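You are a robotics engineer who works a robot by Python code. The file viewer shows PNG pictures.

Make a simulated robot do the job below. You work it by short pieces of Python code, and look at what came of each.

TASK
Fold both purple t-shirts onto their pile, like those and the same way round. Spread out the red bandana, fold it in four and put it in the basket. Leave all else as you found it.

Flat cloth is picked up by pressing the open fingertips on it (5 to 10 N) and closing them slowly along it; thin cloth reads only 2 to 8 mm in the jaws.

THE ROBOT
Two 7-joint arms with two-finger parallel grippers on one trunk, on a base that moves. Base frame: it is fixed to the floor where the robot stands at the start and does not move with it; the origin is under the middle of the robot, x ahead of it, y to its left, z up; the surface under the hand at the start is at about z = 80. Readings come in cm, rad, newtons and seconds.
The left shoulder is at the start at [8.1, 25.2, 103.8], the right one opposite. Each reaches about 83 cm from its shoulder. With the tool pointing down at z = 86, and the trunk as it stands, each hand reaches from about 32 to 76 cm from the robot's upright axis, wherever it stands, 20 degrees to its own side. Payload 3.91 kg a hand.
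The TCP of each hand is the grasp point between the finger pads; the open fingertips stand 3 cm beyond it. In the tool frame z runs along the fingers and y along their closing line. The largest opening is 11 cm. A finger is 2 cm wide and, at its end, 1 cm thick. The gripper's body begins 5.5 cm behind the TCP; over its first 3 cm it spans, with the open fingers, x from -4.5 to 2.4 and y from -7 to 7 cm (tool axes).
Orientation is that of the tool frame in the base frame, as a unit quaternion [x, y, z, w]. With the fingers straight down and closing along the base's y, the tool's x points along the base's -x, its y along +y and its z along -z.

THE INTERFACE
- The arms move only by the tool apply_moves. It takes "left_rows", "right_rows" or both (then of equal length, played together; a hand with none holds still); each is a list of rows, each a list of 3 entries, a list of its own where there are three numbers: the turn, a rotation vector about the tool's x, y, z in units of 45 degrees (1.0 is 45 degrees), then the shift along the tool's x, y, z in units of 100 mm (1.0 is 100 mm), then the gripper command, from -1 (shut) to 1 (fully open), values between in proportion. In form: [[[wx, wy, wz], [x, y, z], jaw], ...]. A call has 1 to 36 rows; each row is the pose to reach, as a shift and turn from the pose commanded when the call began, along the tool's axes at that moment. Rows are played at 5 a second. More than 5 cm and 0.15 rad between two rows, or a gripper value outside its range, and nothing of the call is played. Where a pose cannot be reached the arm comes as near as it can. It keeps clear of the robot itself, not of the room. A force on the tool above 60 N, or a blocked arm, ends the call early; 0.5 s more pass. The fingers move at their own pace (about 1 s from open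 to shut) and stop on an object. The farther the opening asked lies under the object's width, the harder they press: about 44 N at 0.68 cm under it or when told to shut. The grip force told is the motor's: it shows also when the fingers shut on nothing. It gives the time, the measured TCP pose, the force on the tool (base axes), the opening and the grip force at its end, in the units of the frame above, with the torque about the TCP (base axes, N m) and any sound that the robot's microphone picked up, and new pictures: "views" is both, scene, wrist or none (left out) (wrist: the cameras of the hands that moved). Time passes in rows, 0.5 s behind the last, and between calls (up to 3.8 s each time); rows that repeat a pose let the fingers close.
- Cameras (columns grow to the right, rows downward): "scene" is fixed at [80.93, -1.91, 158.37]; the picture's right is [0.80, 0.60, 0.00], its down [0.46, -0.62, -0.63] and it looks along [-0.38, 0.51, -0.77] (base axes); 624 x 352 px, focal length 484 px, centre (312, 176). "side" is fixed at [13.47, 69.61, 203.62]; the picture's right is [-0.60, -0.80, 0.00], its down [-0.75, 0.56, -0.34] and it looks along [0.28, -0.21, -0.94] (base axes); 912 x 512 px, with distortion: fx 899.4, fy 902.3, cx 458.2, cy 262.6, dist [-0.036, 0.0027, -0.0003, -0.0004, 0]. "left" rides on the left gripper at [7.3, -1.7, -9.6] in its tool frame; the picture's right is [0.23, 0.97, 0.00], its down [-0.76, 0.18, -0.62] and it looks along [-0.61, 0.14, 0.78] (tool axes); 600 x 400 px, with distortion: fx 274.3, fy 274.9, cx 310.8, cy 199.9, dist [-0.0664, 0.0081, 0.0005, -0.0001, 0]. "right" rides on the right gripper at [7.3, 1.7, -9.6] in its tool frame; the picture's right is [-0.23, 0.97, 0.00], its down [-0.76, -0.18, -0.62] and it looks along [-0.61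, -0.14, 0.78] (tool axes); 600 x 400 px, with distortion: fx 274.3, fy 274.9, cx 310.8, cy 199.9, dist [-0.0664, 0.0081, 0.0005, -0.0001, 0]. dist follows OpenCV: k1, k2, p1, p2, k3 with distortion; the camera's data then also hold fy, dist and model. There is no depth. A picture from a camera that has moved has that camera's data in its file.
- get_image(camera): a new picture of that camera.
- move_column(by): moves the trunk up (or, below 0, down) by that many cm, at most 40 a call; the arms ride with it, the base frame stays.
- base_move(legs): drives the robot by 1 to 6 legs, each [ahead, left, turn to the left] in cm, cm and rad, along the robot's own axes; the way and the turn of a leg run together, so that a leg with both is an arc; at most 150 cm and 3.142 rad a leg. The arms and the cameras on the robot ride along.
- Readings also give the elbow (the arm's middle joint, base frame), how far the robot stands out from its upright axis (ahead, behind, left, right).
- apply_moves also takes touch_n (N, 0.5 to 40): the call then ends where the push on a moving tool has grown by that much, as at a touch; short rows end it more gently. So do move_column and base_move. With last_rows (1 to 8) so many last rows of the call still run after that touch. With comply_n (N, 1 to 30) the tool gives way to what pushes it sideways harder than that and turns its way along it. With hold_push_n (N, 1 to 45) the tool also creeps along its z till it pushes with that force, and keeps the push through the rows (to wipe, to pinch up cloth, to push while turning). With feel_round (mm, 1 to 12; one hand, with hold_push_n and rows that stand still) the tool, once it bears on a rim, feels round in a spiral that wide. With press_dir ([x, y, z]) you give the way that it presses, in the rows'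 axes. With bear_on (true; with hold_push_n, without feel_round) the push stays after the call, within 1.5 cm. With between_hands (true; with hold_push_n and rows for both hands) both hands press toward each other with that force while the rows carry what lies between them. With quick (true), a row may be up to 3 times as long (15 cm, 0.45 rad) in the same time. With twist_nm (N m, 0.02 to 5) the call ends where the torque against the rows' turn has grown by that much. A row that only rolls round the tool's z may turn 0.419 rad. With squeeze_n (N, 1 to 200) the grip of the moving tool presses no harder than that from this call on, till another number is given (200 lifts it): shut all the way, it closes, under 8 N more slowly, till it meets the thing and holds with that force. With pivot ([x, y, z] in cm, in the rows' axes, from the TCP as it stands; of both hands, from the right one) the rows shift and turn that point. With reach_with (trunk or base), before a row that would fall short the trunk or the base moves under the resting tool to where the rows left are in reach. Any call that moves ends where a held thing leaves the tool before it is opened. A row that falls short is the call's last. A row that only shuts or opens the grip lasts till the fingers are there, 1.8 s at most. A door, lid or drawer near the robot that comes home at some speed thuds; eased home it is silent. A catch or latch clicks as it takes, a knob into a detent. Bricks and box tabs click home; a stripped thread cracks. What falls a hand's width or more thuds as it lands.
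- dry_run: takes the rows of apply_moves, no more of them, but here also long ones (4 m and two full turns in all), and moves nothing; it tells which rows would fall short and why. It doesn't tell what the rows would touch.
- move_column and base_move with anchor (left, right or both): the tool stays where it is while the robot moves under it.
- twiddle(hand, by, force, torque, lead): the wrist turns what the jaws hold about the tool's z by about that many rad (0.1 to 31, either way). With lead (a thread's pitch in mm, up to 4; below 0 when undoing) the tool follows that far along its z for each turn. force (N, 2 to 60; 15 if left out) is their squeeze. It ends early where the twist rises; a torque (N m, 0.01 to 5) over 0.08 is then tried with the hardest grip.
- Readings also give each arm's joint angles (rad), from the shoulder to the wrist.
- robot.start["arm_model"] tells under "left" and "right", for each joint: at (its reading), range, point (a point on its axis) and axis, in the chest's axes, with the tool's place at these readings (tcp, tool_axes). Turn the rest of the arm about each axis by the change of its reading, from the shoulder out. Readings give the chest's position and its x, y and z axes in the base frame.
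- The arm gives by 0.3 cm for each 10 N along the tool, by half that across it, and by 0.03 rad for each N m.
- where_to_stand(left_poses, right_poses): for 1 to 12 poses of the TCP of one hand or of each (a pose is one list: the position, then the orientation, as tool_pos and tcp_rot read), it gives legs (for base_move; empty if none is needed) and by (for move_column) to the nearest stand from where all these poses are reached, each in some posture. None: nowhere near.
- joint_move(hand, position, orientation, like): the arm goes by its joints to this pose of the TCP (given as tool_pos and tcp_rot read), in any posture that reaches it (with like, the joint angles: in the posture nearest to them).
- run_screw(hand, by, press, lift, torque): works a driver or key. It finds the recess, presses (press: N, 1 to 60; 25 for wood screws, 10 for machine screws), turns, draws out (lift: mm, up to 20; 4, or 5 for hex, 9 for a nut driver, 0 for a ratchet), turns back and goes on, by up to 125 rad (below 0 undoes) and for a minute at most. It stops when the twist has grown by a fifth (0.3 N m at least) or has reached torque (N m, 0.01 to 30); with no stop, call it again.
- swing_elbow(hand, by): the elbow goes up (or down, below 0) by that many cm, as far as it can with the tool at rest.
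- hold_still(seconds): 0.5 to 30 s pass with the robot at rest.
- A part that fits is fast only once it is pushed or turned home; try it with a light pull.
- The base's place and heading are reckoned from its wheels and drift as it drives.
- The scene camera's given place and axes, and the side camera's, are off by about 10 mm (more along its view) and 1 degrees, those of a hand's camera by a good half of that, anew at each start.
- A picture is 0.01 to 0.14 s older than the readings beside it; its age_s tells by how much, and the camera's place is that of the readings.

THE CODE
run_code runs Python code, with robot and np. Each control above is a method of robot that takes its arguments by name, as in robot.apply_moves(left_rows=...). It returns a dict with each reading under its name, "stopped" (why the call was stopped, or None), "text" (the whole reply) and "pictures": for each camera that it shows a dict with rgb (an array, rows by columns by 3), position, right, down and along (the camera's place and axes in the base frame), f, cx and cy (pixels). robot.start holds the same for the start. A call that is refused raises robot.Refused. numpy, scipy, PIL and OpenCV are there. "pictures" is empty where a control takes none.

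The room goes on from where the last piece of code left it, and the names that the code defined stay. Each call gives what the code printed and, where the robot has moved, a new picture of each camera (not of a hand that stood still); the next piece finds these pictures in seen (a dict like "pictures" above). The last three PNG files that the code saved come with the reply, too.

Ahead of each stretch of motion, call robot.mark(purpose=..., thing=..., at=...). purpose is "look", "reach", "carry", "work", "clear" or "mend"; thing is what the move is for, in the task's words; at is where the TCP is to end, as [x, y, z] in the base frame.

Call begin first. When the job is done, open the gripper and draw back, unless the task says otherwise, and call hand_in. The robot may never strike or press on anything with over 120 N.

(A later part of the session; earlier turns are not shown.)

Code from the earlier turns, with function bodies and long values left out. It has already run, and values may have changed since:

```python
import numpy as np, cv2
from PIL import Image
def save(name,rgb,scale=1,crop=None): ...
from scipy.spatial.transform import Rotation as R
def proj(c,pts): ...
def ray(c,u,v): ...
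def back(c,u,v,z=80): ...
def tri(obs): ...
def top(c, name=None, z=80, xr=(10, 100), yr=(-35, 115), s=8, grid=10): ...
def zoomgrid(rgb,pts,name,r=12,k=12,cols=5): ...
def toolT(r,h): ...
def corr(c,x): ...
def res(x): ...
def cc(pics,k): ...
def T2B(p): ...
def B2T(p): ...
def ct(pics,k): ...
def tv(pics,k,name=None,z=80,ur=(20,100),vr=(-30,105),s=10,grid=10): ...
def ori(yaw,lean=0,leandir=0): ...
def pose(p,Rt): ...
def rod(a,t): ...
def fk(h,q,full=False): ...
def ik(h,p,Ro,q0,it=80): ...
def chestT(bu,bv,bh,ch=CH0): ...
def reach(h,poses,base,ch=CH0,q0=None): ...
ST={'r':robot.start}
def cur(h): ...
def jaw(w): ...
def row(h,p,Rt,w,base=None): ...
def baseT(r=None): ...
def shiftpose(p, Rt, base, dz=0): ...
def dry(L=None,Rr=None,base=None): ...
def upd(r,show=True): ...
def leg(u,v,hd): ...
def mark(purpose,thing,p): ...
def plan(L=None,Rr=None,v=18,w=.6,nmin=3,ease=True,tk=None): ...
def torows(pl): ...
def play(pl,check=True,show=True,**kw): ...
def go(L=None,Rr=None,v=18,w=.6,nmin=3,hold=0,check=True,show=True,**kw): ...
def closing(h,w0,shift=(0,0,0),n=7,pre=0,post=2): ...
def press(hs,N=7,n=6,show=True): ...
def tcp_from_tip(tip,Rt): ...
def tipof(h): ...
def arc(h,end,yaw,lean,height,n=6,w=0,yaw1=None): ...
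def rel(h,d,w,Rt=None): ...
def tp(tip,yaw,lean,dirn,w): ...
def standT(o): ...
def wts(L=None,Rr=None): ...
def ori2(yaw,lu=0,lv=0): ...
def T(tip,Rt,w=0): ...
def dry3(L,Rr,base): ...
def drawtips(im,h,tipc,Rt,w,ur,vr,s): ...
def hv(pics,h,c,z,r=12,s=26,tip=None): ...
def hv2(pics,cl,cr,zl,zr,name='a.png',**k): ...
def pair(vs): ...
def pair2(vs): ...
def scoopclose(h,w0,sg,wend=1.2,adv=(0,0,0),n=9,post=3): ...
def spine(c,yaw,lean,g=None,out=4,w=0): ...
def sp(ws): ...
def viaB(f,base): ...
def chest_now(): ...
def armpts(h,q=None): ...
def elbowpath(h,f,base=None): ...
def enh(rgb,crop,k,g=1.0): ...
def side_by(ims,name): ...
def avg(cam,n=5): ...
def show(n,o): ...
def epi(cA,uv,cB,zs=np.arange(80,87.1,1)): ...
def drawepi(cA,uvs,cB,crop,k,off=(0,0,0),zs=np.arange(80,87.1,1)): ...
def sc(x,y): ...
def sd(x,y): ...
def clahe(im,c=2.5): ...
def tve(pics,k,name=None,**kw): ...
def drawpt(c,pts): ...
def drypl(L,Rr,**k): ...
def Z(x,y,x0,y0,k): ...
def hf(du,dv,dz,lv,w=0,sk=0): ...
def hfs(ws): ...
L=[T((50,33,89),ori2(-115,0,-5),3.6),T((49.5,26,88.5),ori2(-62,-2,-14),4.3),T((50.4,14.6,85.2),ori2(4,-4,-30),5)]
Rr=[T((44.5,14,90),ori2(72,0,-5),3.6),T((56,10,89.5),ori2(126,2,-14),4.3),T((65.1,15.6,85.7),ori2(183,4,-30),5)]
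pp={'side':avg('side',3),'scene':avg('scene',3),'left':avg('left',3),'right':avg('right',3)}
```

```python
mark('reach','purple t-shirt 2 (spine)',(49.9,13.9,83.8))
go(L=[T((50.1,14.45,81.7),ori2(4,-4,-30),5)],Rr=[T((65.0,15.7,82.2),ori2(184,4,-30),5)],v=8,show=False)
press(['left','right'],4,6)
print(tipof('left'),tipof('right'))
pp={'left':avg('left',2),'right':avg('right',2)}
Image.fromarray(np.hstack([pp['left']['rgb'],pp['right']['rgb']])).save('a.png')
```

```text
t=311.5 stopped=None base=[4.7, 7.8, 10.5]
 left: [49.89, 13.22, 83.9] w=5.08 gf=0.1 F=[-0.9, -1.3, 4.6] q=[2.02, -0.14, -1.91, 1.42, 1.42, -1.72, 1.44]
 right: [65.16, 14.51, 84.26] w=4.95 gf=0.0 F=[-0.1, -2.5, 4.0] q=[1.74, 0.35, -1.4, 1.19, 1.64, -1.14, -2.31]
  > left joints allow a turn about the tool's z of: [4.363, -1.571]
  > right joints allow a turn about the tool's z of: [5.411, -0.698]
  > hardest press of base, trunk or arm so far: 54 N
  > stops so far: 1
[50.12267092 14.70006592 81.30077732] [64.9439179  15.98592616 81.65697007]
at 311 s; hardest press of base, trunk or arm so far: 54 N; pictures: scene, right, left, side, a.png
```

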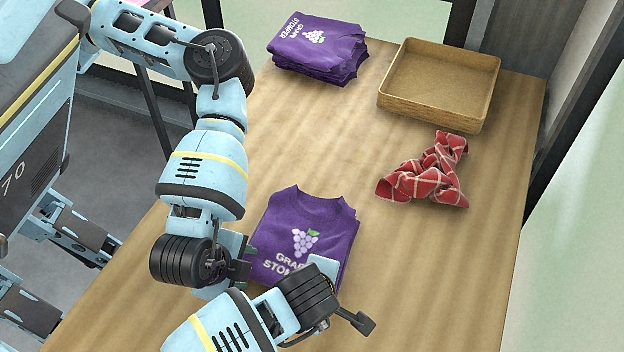

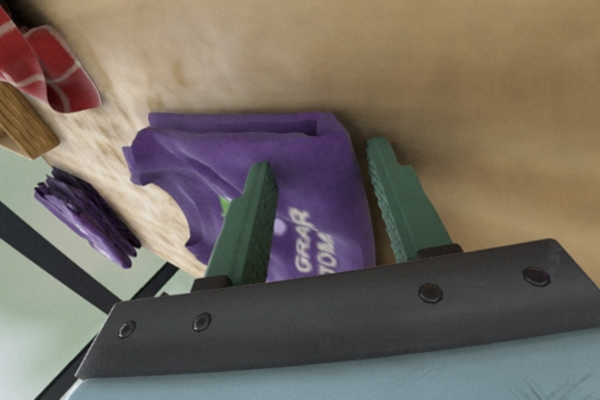

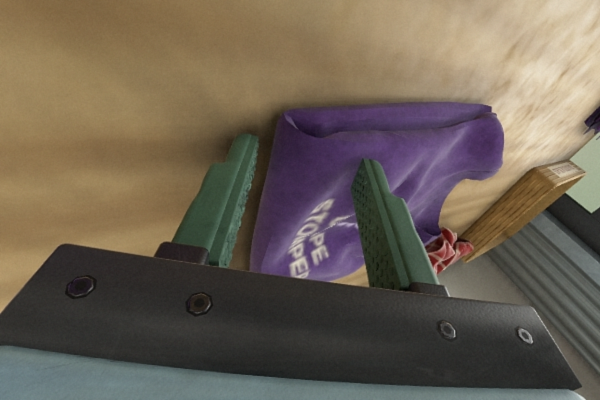

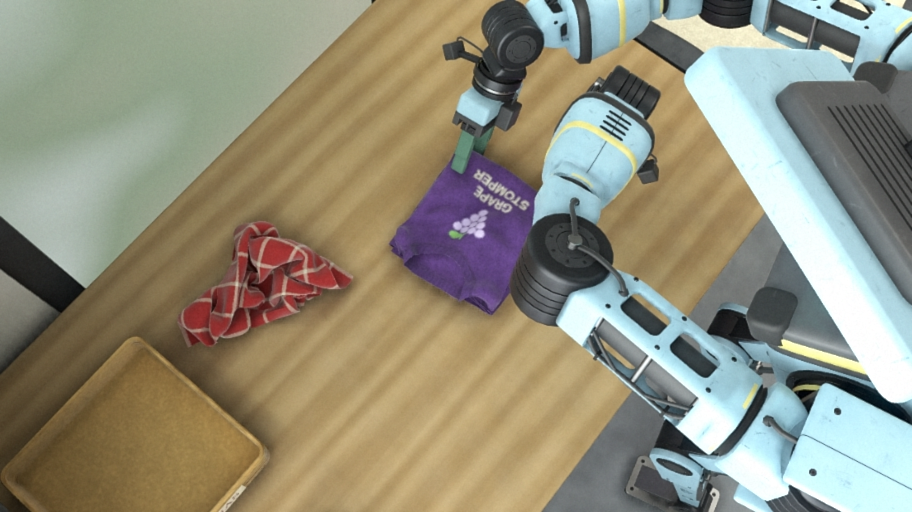

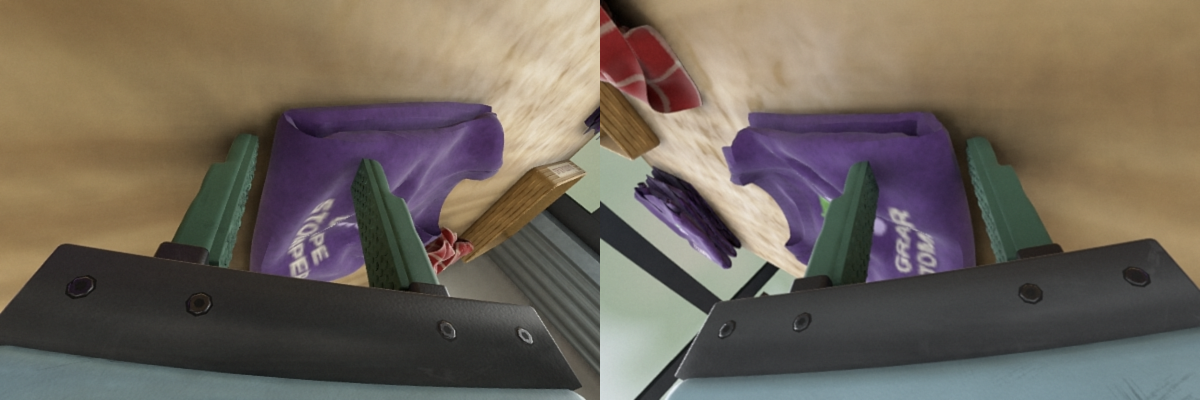

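```python
pl={}
for h,sg in(('left',-1),('right',1)):
    p,Rt=cur(h);y=Rt.apply([0,sg,0]);print(h,y.round(2))
    f=[(p+np.array([0,1.2*i/3,0.04]),Rt,5) for i in (1,2,3)]
    f+=[(a[0]+np.array([0,1.2,0.04]),a[1],a[2]) for a in scoopclose(h,5,sg,1.3,(0,.6,0))]
    pl[h]=f
r=play(pl,check=False)
print(tipof('left'),tipof('right'))
```

```text
left [ 0.07 -0.87 -0.49]
right [ 0.07 -0.87 -0.5 ]
t=319.7 stopped=None base=[4.7, 7.8, 10.5]
 left: [50.07, 13.49, 83.0] w=0.79 gf=14.2 F=[-0.0, 1.2, 3.6] q=[2.0, -0.14, -1.92, 1.4, 1.4, -1.72, 1.44]
 right: [65.29, 14.95, 83.61] w=0.69 gf=44.5 F=[-0.7, 1.6, 6.5] q=[1.73, 0.33, -1.39, 1.16, 1.64, -1.13, -2.34]
  > left joints allow a turn about the tool's z of: [4.363, -1.571]
  > right joints allow a turn about the tool's z of: [5.411, -0.524]
  > hardest press of base, trunk or arm so far: 54 N
  > stops so far: 1
[50.29650085 14.98738685 80.41300997] [65.07355749 16.4590596  81.02465844]
at 320 s; hardest press of base, trunk or arm so far: 54 N; pictures: scene, right, left, side
```

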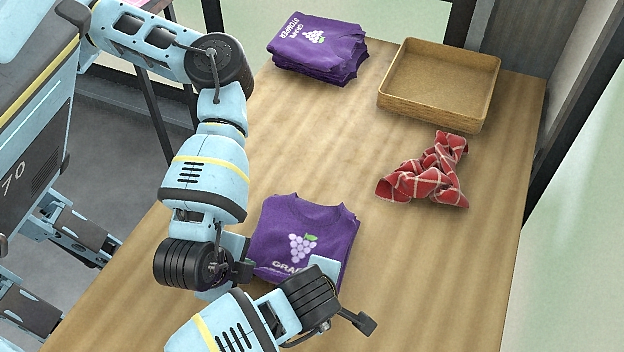

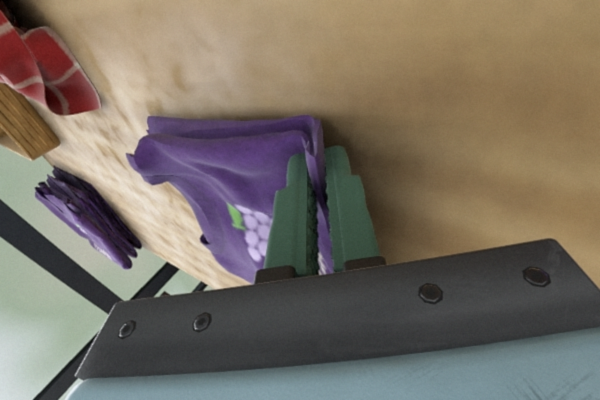

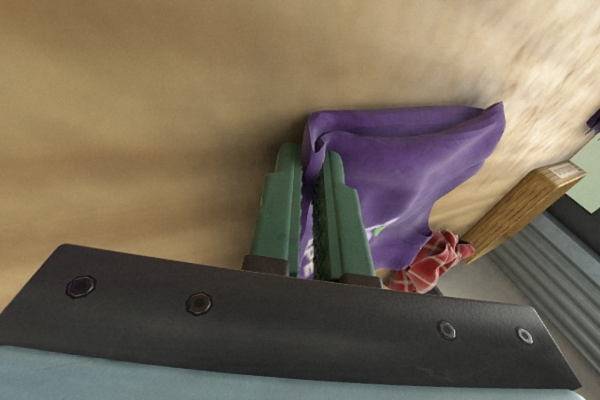

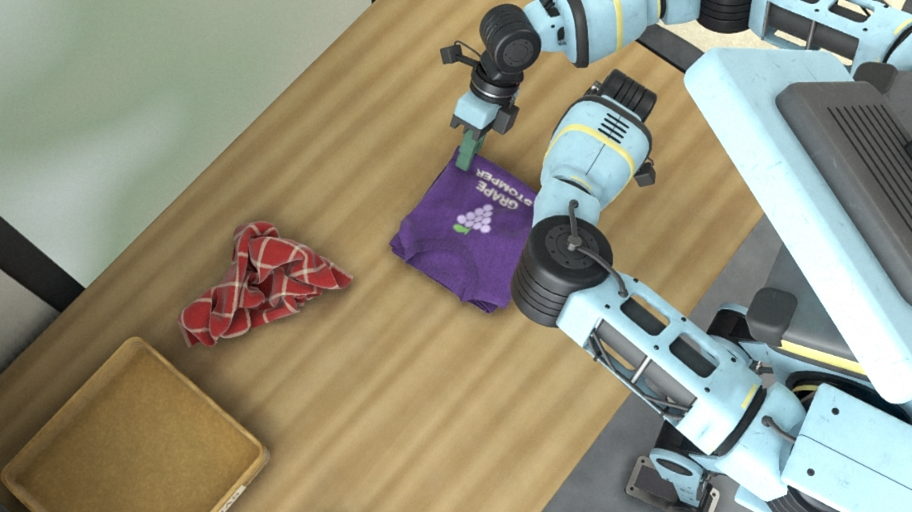

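```python
gap=14.85
PS=(9.2,36.3,43)
lift=[((57.65,16.4,84),95,24),((57.5,18,92),94,14),((57.5,18.7,103),92,5),((57.7,19,108.5),85,3)]
turn=[((58.5,19.5,111),55,0),((60,20.3,111.5),20,0),((61.5,21,111.5),-10,0)]
Lf,Rf=sp(lift+turn)
Le,Re=sp([((51.5,79.5,111.5),0,0)])
Lf+=viaB(Le,PS);Rf+=viaB(Re,PS)
print([a[0].round(1) for a in (Lf[-1],Rf[-1])])
print(drypl(Lf,Rf,v=18,w=.6))
lay=[((51,79.5,109.5),0,0),((49,79.5,105),0,3),((43,79.5,98),0,6),((36,79.5,92),0,9),((29.8,79.5,88),0,10)]
Ll,Rl=sp(lay)
print(dry3(Lf+viaB(Ll,PS),Rf+viaB(Rl,PS),None))
pp={'scene':avg('scene',5),'side':avg('side',5)}
tve(pp,'scene','a.png',z=85.5,ur=(20,62),vr=(60,100),s=18,grid=5);None
```

```text
[array([ 67.7,  27.9, 114.4]), array([ 59.5,  15. , 114.6])]
left hand would fall short: row 26, 27 (row 26: the arm is stretched; short by 0.7 cm and 0.035 rad; no clear posture reaches the last pose from here; it does with the base 10.0 cm ahead and 0.0 to the left; it does with the tool turned by [0.227, -0.471, 0.03
left hand would fall short: row 8 (row 8: the arm is stretched; short by 1.0 cm and 0.07 rad; another posture of the arm reaches the last pose; with reach_with the robot looks for a place from which the rows are in reach)
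at 320 s; hardest press of base, trunk or arm so far: 54 N; pictures: scene, side, a.png
```

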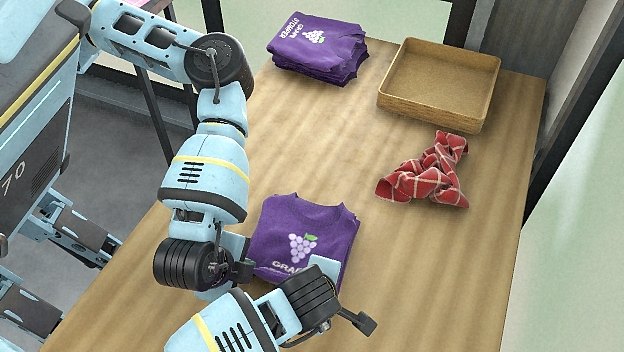

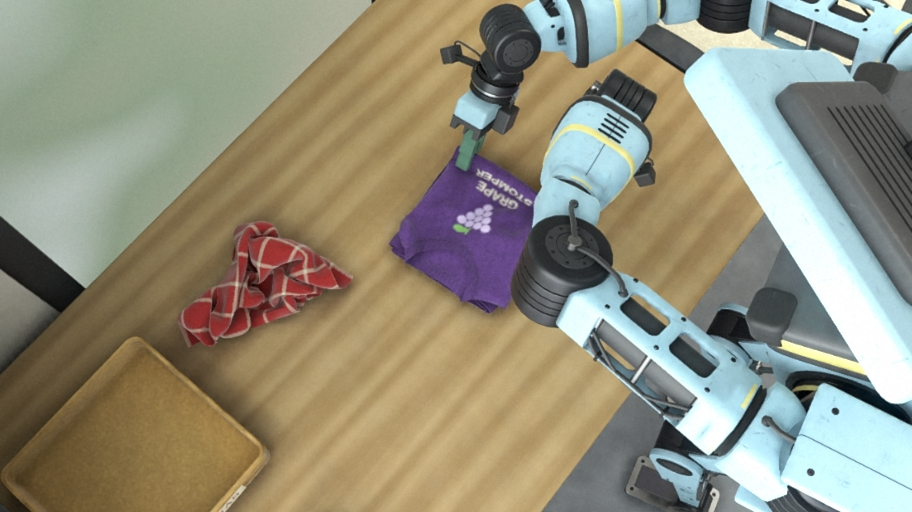

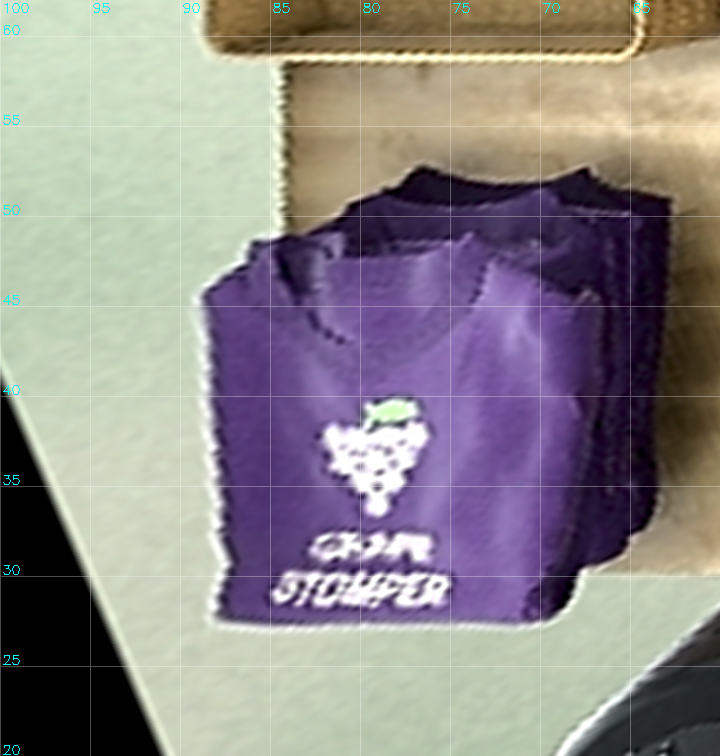

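```python
def unshift(p,base):
    b0=baseT();Q=R.from_euler('z',base[2]-b0[2],degrees=True);return Q.apply(np.array(p,float)-[b0[0],b0[1],0])+[base[0],base[1],0]
for PS in [(9.2,36.3,43),(10.4,36.8,43),(11.2,37,43)]:
  for z,ln in [(111,0),(111,4)]:
    Lf,Rf=sp(lift+[((58,19.5,110.5),55,0),((59,20.3,111),20,0),((60,21,111),-10,2)])
    Le,Re=sp([((51,79.5,z),0,ln)])
    Lf+=viaB(Le,PS);Rf+=viaB(Re,PS)
    lay=[((50.5,79.5,108.5),0,ln),((48.5,79.5,104.5),0,4),((43,79.5,98),0,6),((36,79.5,92),0,9),((29.8,79.5,88),0,10)]
    Ll,Rl=sp(lay)
    t=dry3(Lf+viaB(Ll,PS),Rf+viaB(Rl,PS),None)[:130]
    ep=elbowpath('left',Lf+viaB(Ll,PS))
    print(PS,z,ln,t,[unshift(e[0],PS).round(0).tolist() for e in ep[-6:]],ep[-1][1])
print(ST['r']['text'])
```

```text
(9.2, 36.3, 43) 111 0 left hand would fall short: row 8 (row 8: the arm is stretched; short by 0.5 cm and 0.017 rad; another posture of the arm reaches  [[25.0, 74.0, 123.0], [23.0, 78.0, 121.0], [18.0, 85.0, 118.0], [10.0, 89.0, 113.0], [2.0, 91.0, 109.0], [-5.0, 92.0, 108.0]] 0.0
(9.2, 36.3, 43) 111 4 every row is in reach [[22.0, 78.0, 122.0], [20.0, 81.0, 121.0], [18.0, 85.0, 118.0], [10.0, 89.0, 113.0], [2.0, 91.0, 109.0], [-5.0, 92.0, 108.0]] 0.0
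(10.4, 36.8, 43) 111 0 every row is in reach [[23.0, 78.0, 123.0], [22.0, 81.0, 121.0], [18.0, 86.0, 117.0], [11.0, 91.0, 113.0], [2.0, 93.0, 109.0], [-4.0, 92.0, 108.0]] 0.0
(10.4, 36.8, 43) 111 4 every row is in reach [[22.0, 81.0, 122.0], [21.0, 83.0, 120.0], [18.0, 86.0, 117.0], [11.0, 91.0, 113.0], [2.0, 93.0, 109.0], [-4.0, 92.0, 108.0]] 0.0
(11.2, 37, 43) 111 0 every row is in reach [[23.0, 80.0, 122.0], [22.0, 82.0, 121.0], [18.0, 87.0, 117.0], [11.0, 90.0, 113.0], [2.0, 92.0, 109.0], [-5.0, 92.0, 108.0]] 0.0
(11.2, 37, 43) 111 4 every row is in reach [[21.0, 83.0, 122.0], [20.0, 85.0, 120.0], [18.0, 87.0, 117.0], [11.0, 90.0, 113.0], [2.0, 92.0, 109.0], [-5.0, 92.0, 108.0]] 0.0
time_s: 319.7
left_tool_pos: [45.45, 24.96, 83.0]
left_tcp_rot: [-0.14, 0.955, 0.262, 0.015]
left_force: [-0.3, 1.2, 3.6]
left_mean force: [-0.2, 1.16, 3.64]
left_moment: [0.1, -0.06, -0.05]
left_gripper_width: 0.79
left_grip_force: 14.2
left_joint angles: [2.004, -0.143, -1.923, 1.4, 1.401, -1.724, 1.436]
left_elbow: [31.32, 40.2, 109.81]
right_tool_pos: [59.89, 29.99, 83.61]
right_tcp_rot: [0.952, 0.16, -0.056, -0.257]
right_force: [-1.1, 1.4, 6.5]
right_mean force: [-0.95, 1.3, 6.52]
right_moment: [0.25, 0.08, 0.02]
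right_gripper_width: 0.69
right_grip_force: 44.5
right_joint angles: [1.728, 0.33, -1.388, 1.162, 1.637, -1.127, -2.337]
right_elbow: [50.71, -6.9, 102.59]
left joints allow a turn about the tool's z of: [4.363, -1.571]
right joints allow a turn about the tool's z of: [5.411, -0.524]
trunk travel left (down, up): [-39.0, 12.4]
robot x, y, heading: [2.77, 8.67, 0.422]
stands out: [70.0, 30.0, 31.0, 40.0]
chest position: [7.25, 10.0, 113.47]
chest axes: [[0.8073, 0.3628, -0.4654], [-0.41, 0.9121, -0.0003], [0.4244, 0.191, 0.8851]]
hardest press of base, trunk or arm so far: 54 N
stops so far: 1
at 320 s; hardest press of base, trunk or arm so far: 54 N; pictures: scene, side
```

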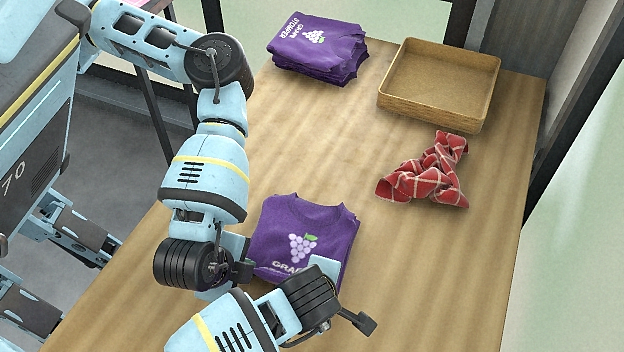

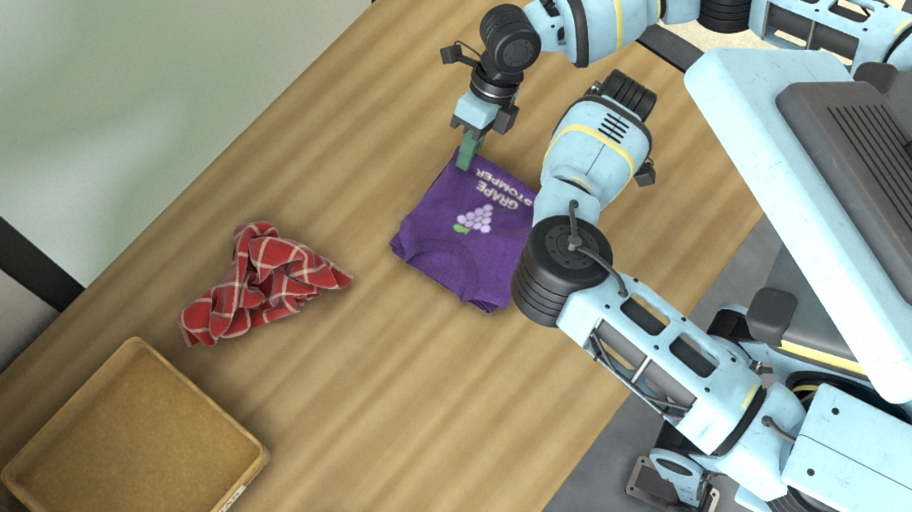

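```python
PS=(9.8,35.8,43)
Lf,Rf=sp(lift+[((58,19.5,110.5),55,1),((59,20.3,111),20,2),((60.5,21,111),-10,3)])
Le,Re=sp([((51,79.5,111),0,4)])
Lf+=viaB(Le,PS);Rf+=viaB(Re,PS)
lay=[((50.5,79.5,108.5),0,4),((48.5,79.5,104.5),0,4),((43,79.5,98),0,6),((36,79.5,92),0,9),((29.8,79.5,88),0,9)]
Ll,Rl=sp(lay)
t=dry3(Lf+viaB(Ll,PS),Rf+viaB(Rl,PS),None);print(t[:200])
ep=elbowpath('left',Lf+viaB(Ll,PS));print([unshift(e[0],PS).round(0).tolist() for e in ep[-6:]])
if 'every row' in t:
    mark('carry','purple t-shirt 2',(50.8,87,114))
    go(L=Lf,Rr=Rf,v=16,w=.55)
```

```text
every row is in reach
[[22.0, 79.0, 122.0], [21.0, 81.0, 120.0], [17.0, 85.0, 118.0], [11.0, 89.0, 113.0], [2.0, 92.0, 110.0], [-4.0, 91.0, 108.0]]
t=326.1 stopped=None base=[4.7, 7.8, 10.5]
 left: [66.95, 29.14, 113.65] w=0.73 gf=10.6 F=[-0.6, -1.1, -0.1] q=[2.33, 0.06, -1.4, 0.56, 1.66, -1.85, -1.77]
 right: [58.75, 16.4, 113.63] w=0.63 gf=43.9 F=[0.2, 0.3, -0.6] q=[2.42, 0.12, -1.5, 1.21, 1.79, -1.76, 0.29]
  > left joints allow a turn about the tool's z of: [1.222, -4.712]
  > right joints allow a turn about the tool's z of: [2.793, -3.316]
  > hardest press of base, trunk or arm so far: 54 N
  > stops so far: 1
at 326 s; hardest press of base, trunk or arm so far: 54 N; pictures: scene, right, left, side
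```

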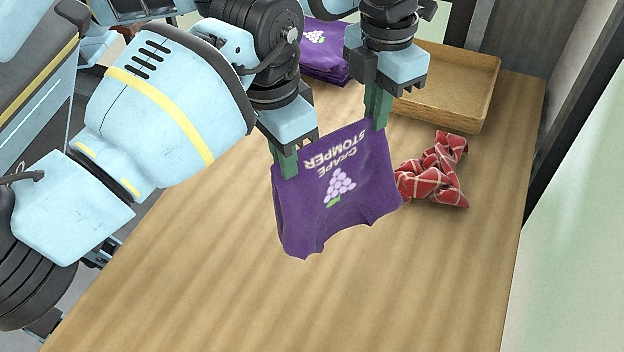

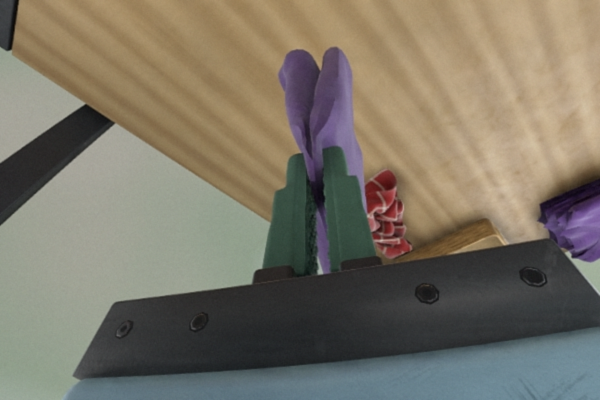

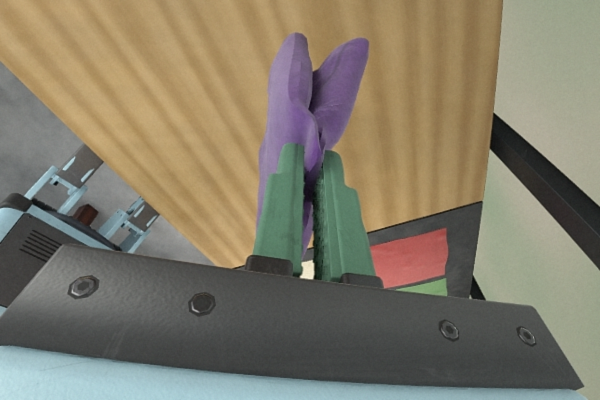

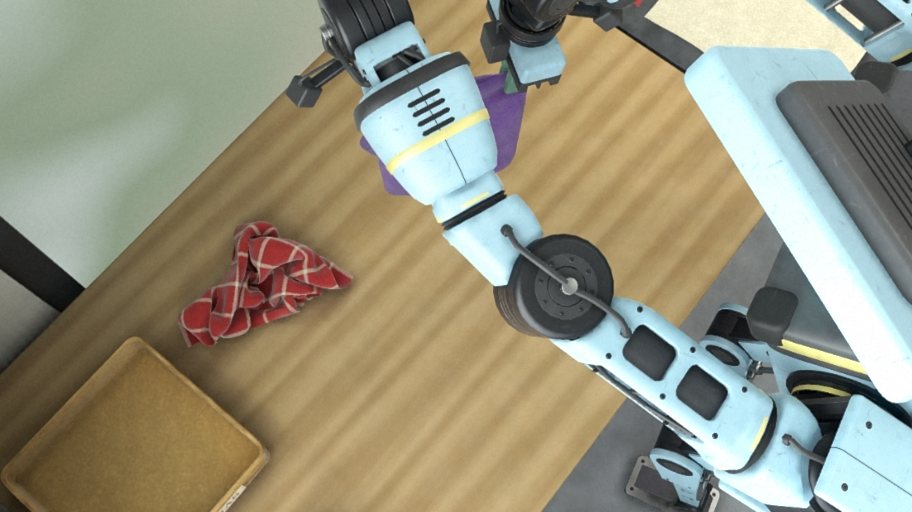

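```python
c=ct(seen,'scene');pl_,pr_=tipof('left'),tipof('right');d=pl_-pr_;n=np.array([-d[1],d[0],0]);n/=np.linalg.norm(n)
for px in [(303,259),(372,226)]:
    rr=ray(c,*px);p0=np.array(c['position']);s=(pl_-p0)@n/(rr@n);print((p0+s*rr).round(1))
upd(robot.base_move(legs=[leg(*PS)]))
print(tipof('left'),tipof('right'))
pp={'side':avg('side',3),'scene':avg('scene',3),'left':avg('left',3),'right':avg('right',3)}
Image.fromarray(np.hstack([tv(pp,k,z=85.5,ur=(20,62),vr=(60,100),s=15,grid=5) for k in('left','right')])).save('a.png')
```

```text
[60.4 18.5 83.4]
[69.  32.  80.5]
t=329.8 stopped=None base=[10.4, 35.7, 42.4]
 left: [51.5, 87.22, 113.63] w=0.73 gf=11.2 F=[0.6, -1.3, -0.1] q=[2.33, 0.06, -1.4, 0.56, 1.66, -1.85, -1.77]
 right: [51.3, 71.99, 113.57] w=0.63 gf=43.6 F=[0.1, 0.9, -0.7] q=[2.42, 0.13, -1.5, 1.21, 1.78, -1.76, 0.3]
  > hardest press of base, trunk or arm so far: 54 N
  > stops so far: 1
[ 51.71597998  87.01711791 110.64469207] [ 51.50753502  72.17983581 110.58336665]
at 331 s; hardest press of base, trunk or arm so far: 54 N; pictures: scene, right, left, side, a.png
```

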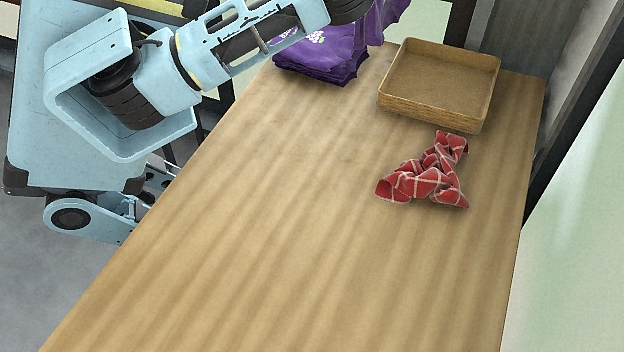

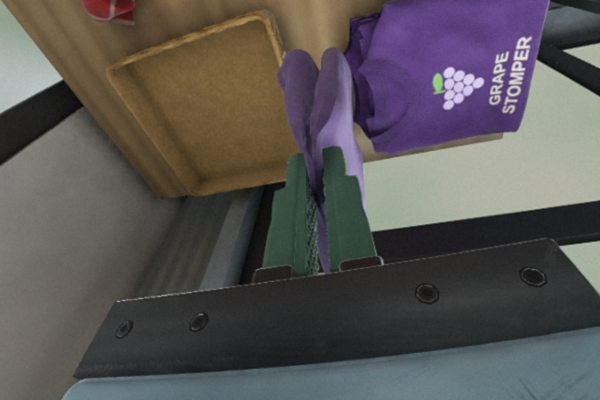

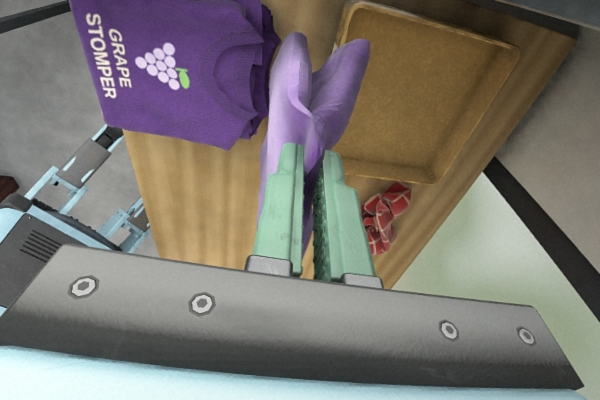

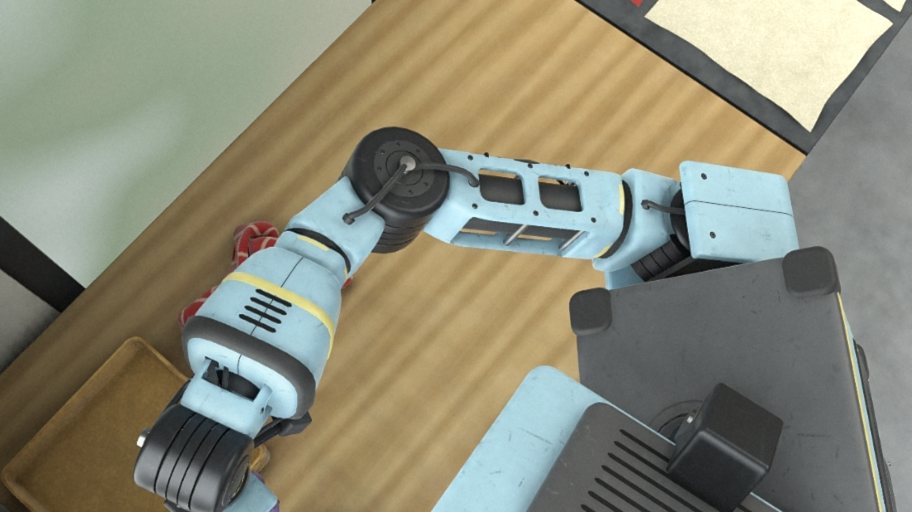

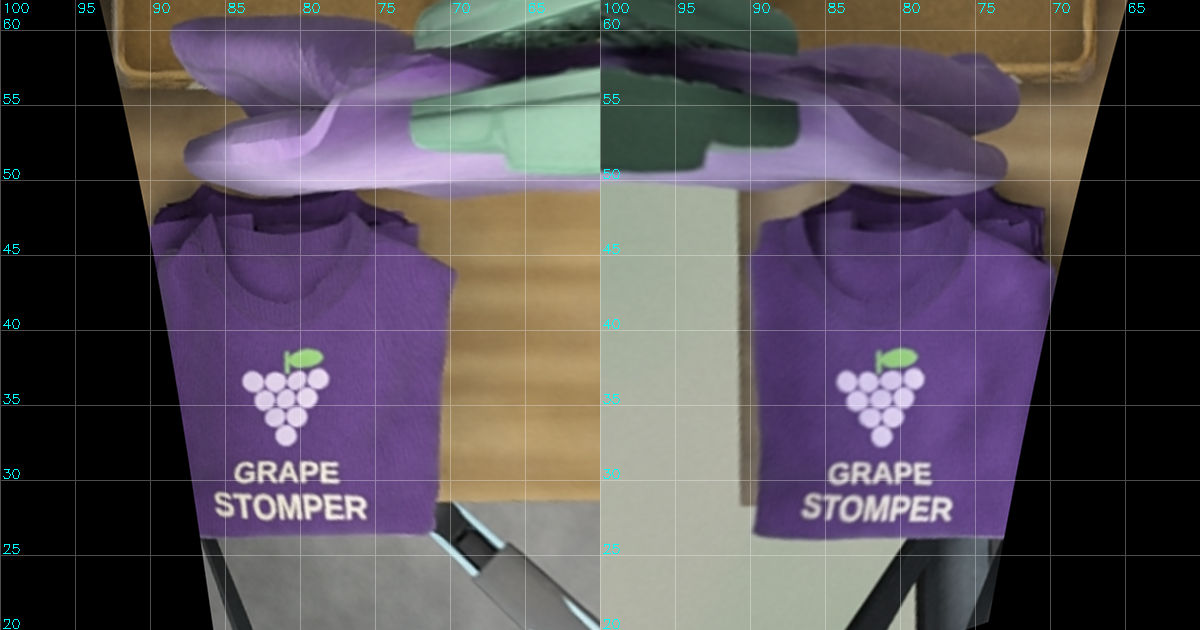

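```python
lay=[((49.3,79.9,109.6),0,4),((47.3,80,107),0,4),((45.3,80,103.5),0,4),((40.5,80,98),0,6),((35,80,92.7),0,8),((31.3,80,89.6),0,9),((29.3,80,88.1),0,9)]
Ll,Rl=sp(lay)
print(drypl(Ll,Rl,v=10));print(elbowpath('left',Ll));print(B2T(ST['r']['left_elbow']))
```

```text
every row is in reach
[([19.0, 83.0, 121.0], 0.0), ([17.0, 86.0, 119.0], 0.0), ([14.0, 88.0, 117.0], 0.0), ([8.0, 91.0, 114.0], 0.0), ([1.0, 92.0, 111.0], 0.0), ([-3.0, 92.0, 110.0], 0.0), ([-5.0, 92.0, 109.0], 0.0)]
[ 22.38269169  79.57284218 122.42      ]
at 331 s; hardest press of base, trunk or arm so far: 54 N; pictures: scene, side
```

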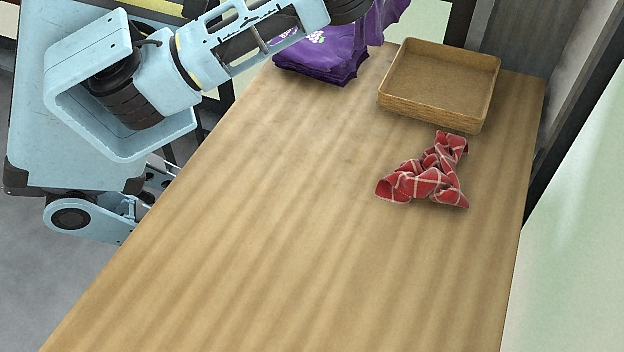

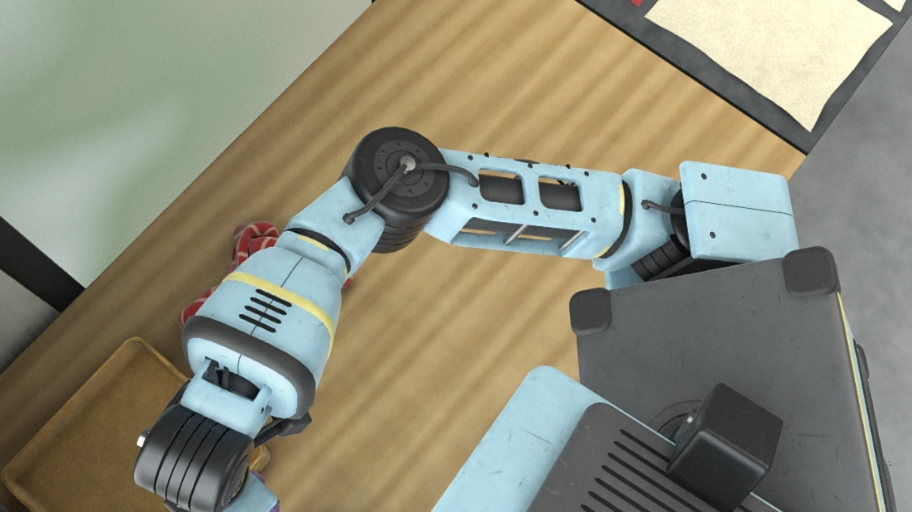

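```python
mark('carry','purple t-shirt 2',(28.8,87.6,91))
go(L=Ll[:4],Rr=Rl[:4],v=10)
print(B2T(ST['r']['left_elbow']))
pp={'scene':avg('scene',3),'left':avg('left',2),'right':avg('right',2)}
Image.fromarray(enh(pp['scene']['rgb'],(250,0,430,110),5)).save('a.png')
```

```text
t=333.3 stopped=None base=[10.4, 35.7, 42.4]
 left: [40.15, 87.64, 100.93] w=0.73 gf=10.8 F=[0.5, -1.9, 0.3] q=[2.07, 0.62, -1.39, 1.52, 1.63, -1.65, -1.41]
 right: [40.19, 72.42, 101.08] w=0.63 gf=44.3 F=[-0.2, 1.2, -0.5] q=[2.26, 0.03, -1.6, 1.52, 1.66, -1.57, 0.66]
  > left joints allow a turn about the tool's z of: [1.571, -4.363]
  > right joints allow a turn about the tool's z of: [2.269, -3.665]
  > hardest press of base, trunk or arm so far: 54 N
  > stops so far: 1
[  7.91777078  90.70541883 113.9       ]
at 334 s; hardest press of base, trunk or arm so far: 54 N; pictures: scene, right, left, side, a.png
```

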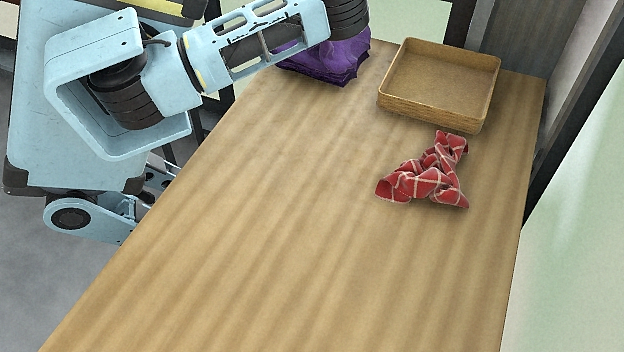

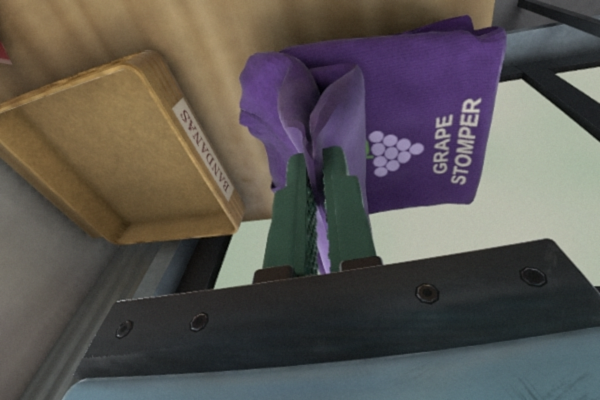

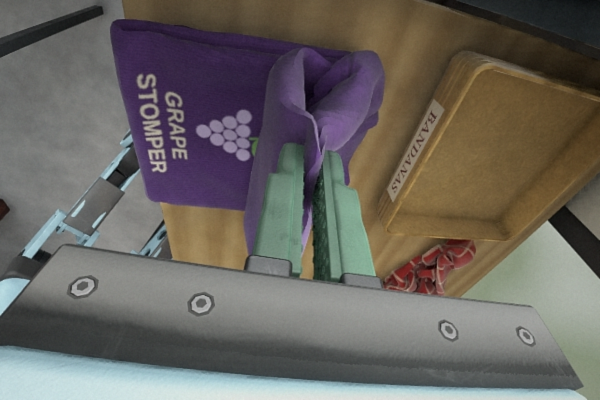

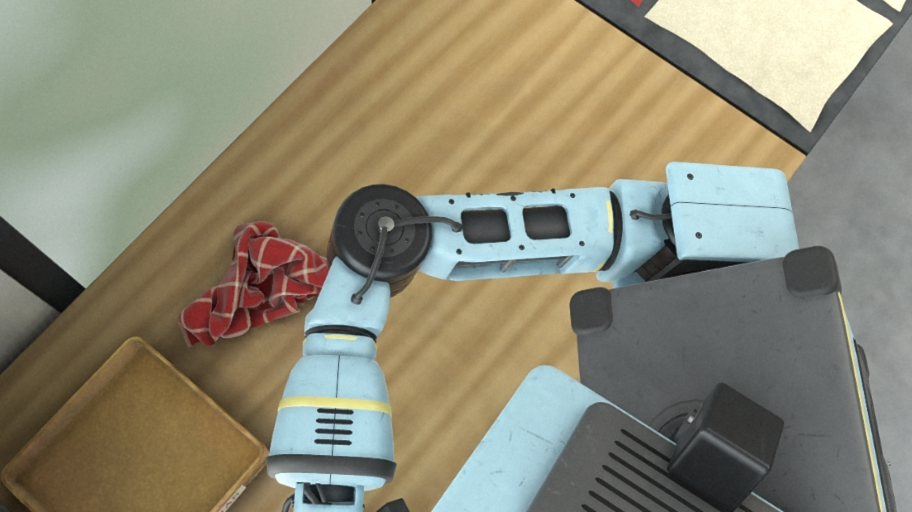

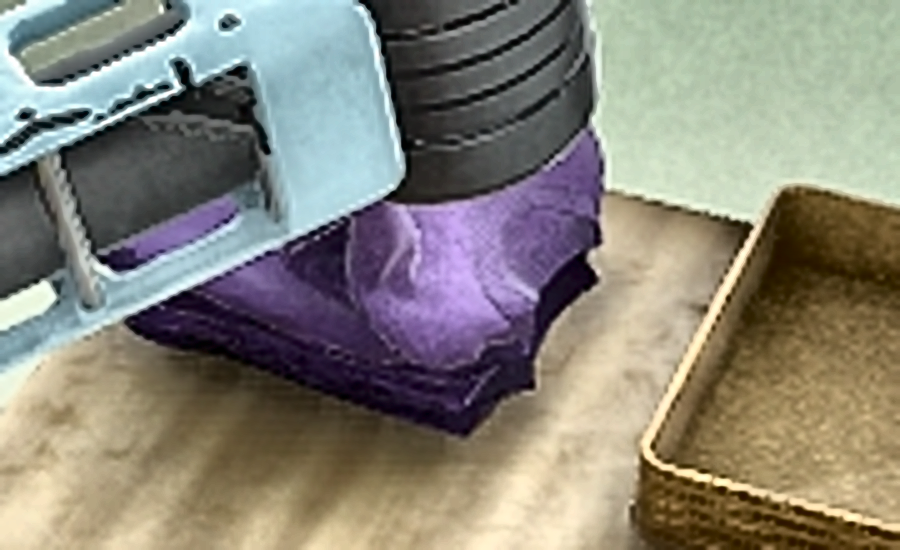

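```python
go(L=Ll[4:],Rr=Rl[4:],v=10,hold=1)
print(B2T(ST['r']['left_elbow']),tipof('left'),tipof('right'))
pp={'scene':avg('scene',3),'left':avg('left',2),'right':avg('right',2)}
Image.fromarray(enh(pp['scene']['rgb'],(250,0,430,110),5)).save('a.png')
```

```text
t=335.7 stopped=None base=[10.4, 35.7, 42.4]
 left: [28.79, 87.54, 90.9] w=0.73 gf=10.4 F=[0.5, -2.5, 0.5] q=[1.87, 1.0, -1.43, 1.94, 1.52, -1.42, -1.39]
 right: [28.88, 72.36, 91.14] w=0.63 gf=44.5 F=[0.4, 2.0, -0.2] q=[2.14, -0.23, -1.74, 1.55, 1.51, -1.47, 0.95]
  > left joints allow a turn about the tool's z of: [1.571, -4.363]
  > right joints allow a turn about the tool's z of: [2.094, -3.142]
  > hardest press of base, trunk or arm so far: 54 N
  > stops so far: 1
[ -4.86118003  91.86495158 109.38      ] [29.25468284 87.31812486 87.94427085] [29.34343523 72.58077859 88.18447363]
at 336 s; hardest press of base, trunk or arm so far: 54 N; pictures: scene, right, left, side, a.png
```

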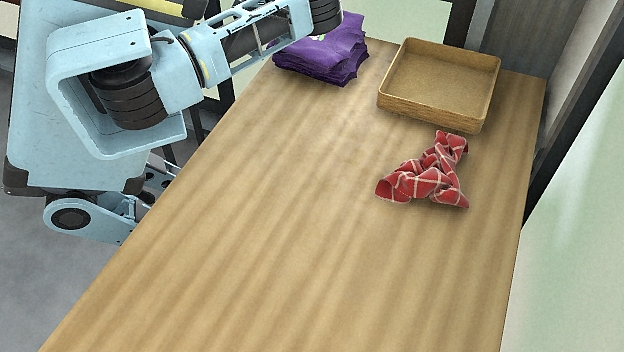

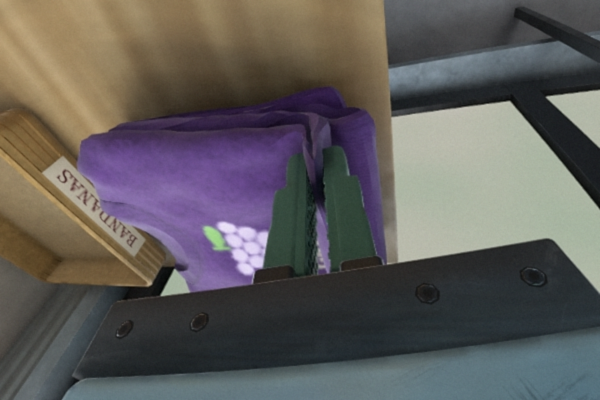

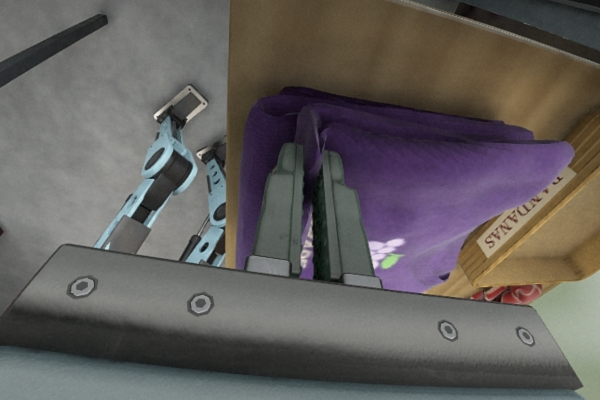

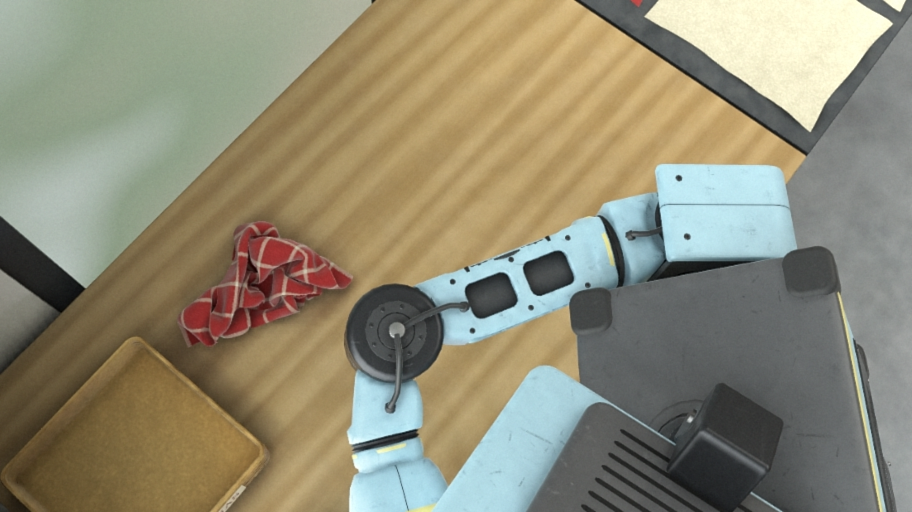

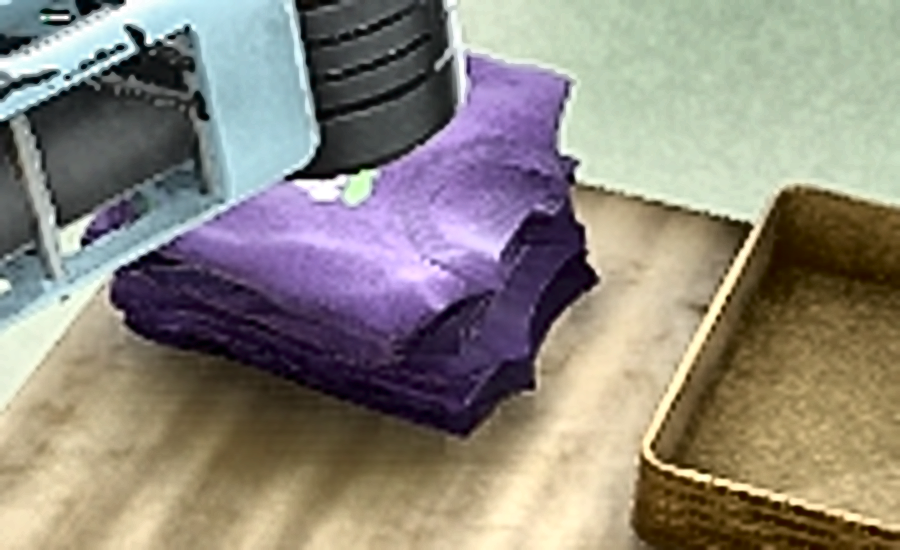

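```python
mark('clear','purple t-shirt 2',(32,87.6,103))
ws=[dict(c=(29.3,80,87.5),yaw=0,lean=9,w=0),dict(c=(29.2,80,87.5),yaw=0,lean=9,w=2.6),dict(c=(28.6,80,91.5),yaw=0,lean=7,w=2.8),dict(c=(33,79.5,100),yaw=0,lean=2,w=3)]
Ll,Rl=sp(ws)
print(drypl(Ll,Rl,v=10));print(elbowpath('left',Ll))
pl=plan(Ll,Rl,tk=[0,.4,1.2,2.0,3.0])
r=play(pl)
pp={'scene':avg('scene',4),'left':avg('left',3),'right':avg('right',3)}
Image.fromarray(enh(pp['scene']['rgb'],(250,0,430,110),5)).save('a.png')
Image.fromarray(np.hstack([tv(pp,k,z=88,ur=(20,56),vr=(62,98),s=17,grid=5) for k in('left','right')])).save('b.png')
```

```text
every row is in reach
[([-5.0, 92.0, 109.0], 0.0), ([-5.0, 92.0, 109.0], 0.0), ([-5.0, 92.0, 111.0], 0.0), ([2.0, 92.0, 115.0], 0.0)]
t=348.9 stopped=None base=[10.4, 35.7, 42.4]
 left: [32.89, 87.17, 102.96] w=2.9 gf=0.1 F=[0.2, -0.6, 0.1] q=[2.1, 0.79, -1.36, 1.73, 1.71, -1.75, -1.35]
 right: [32.8, 71.9, 103.12] w=2.94 gf=0.0 F=[-0.0, -0.1, -0.6] q=[2.28, -0.08, -1.52, 1.54, 1.72, -1.6, 0.79]
  > left joints allow a turn about the tool's z of: [1.571, -4.363]
  > right joints allow a turn about the tool's z of: [2.269, -3.665]
  > hardest press of base, trunk or arm so far: 54 N
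  > stops so far: 1
at 349 s; hardest press of base, trunk or arm so far: 54 N; pictures: scene, right, left, side, a.png, b.png
```

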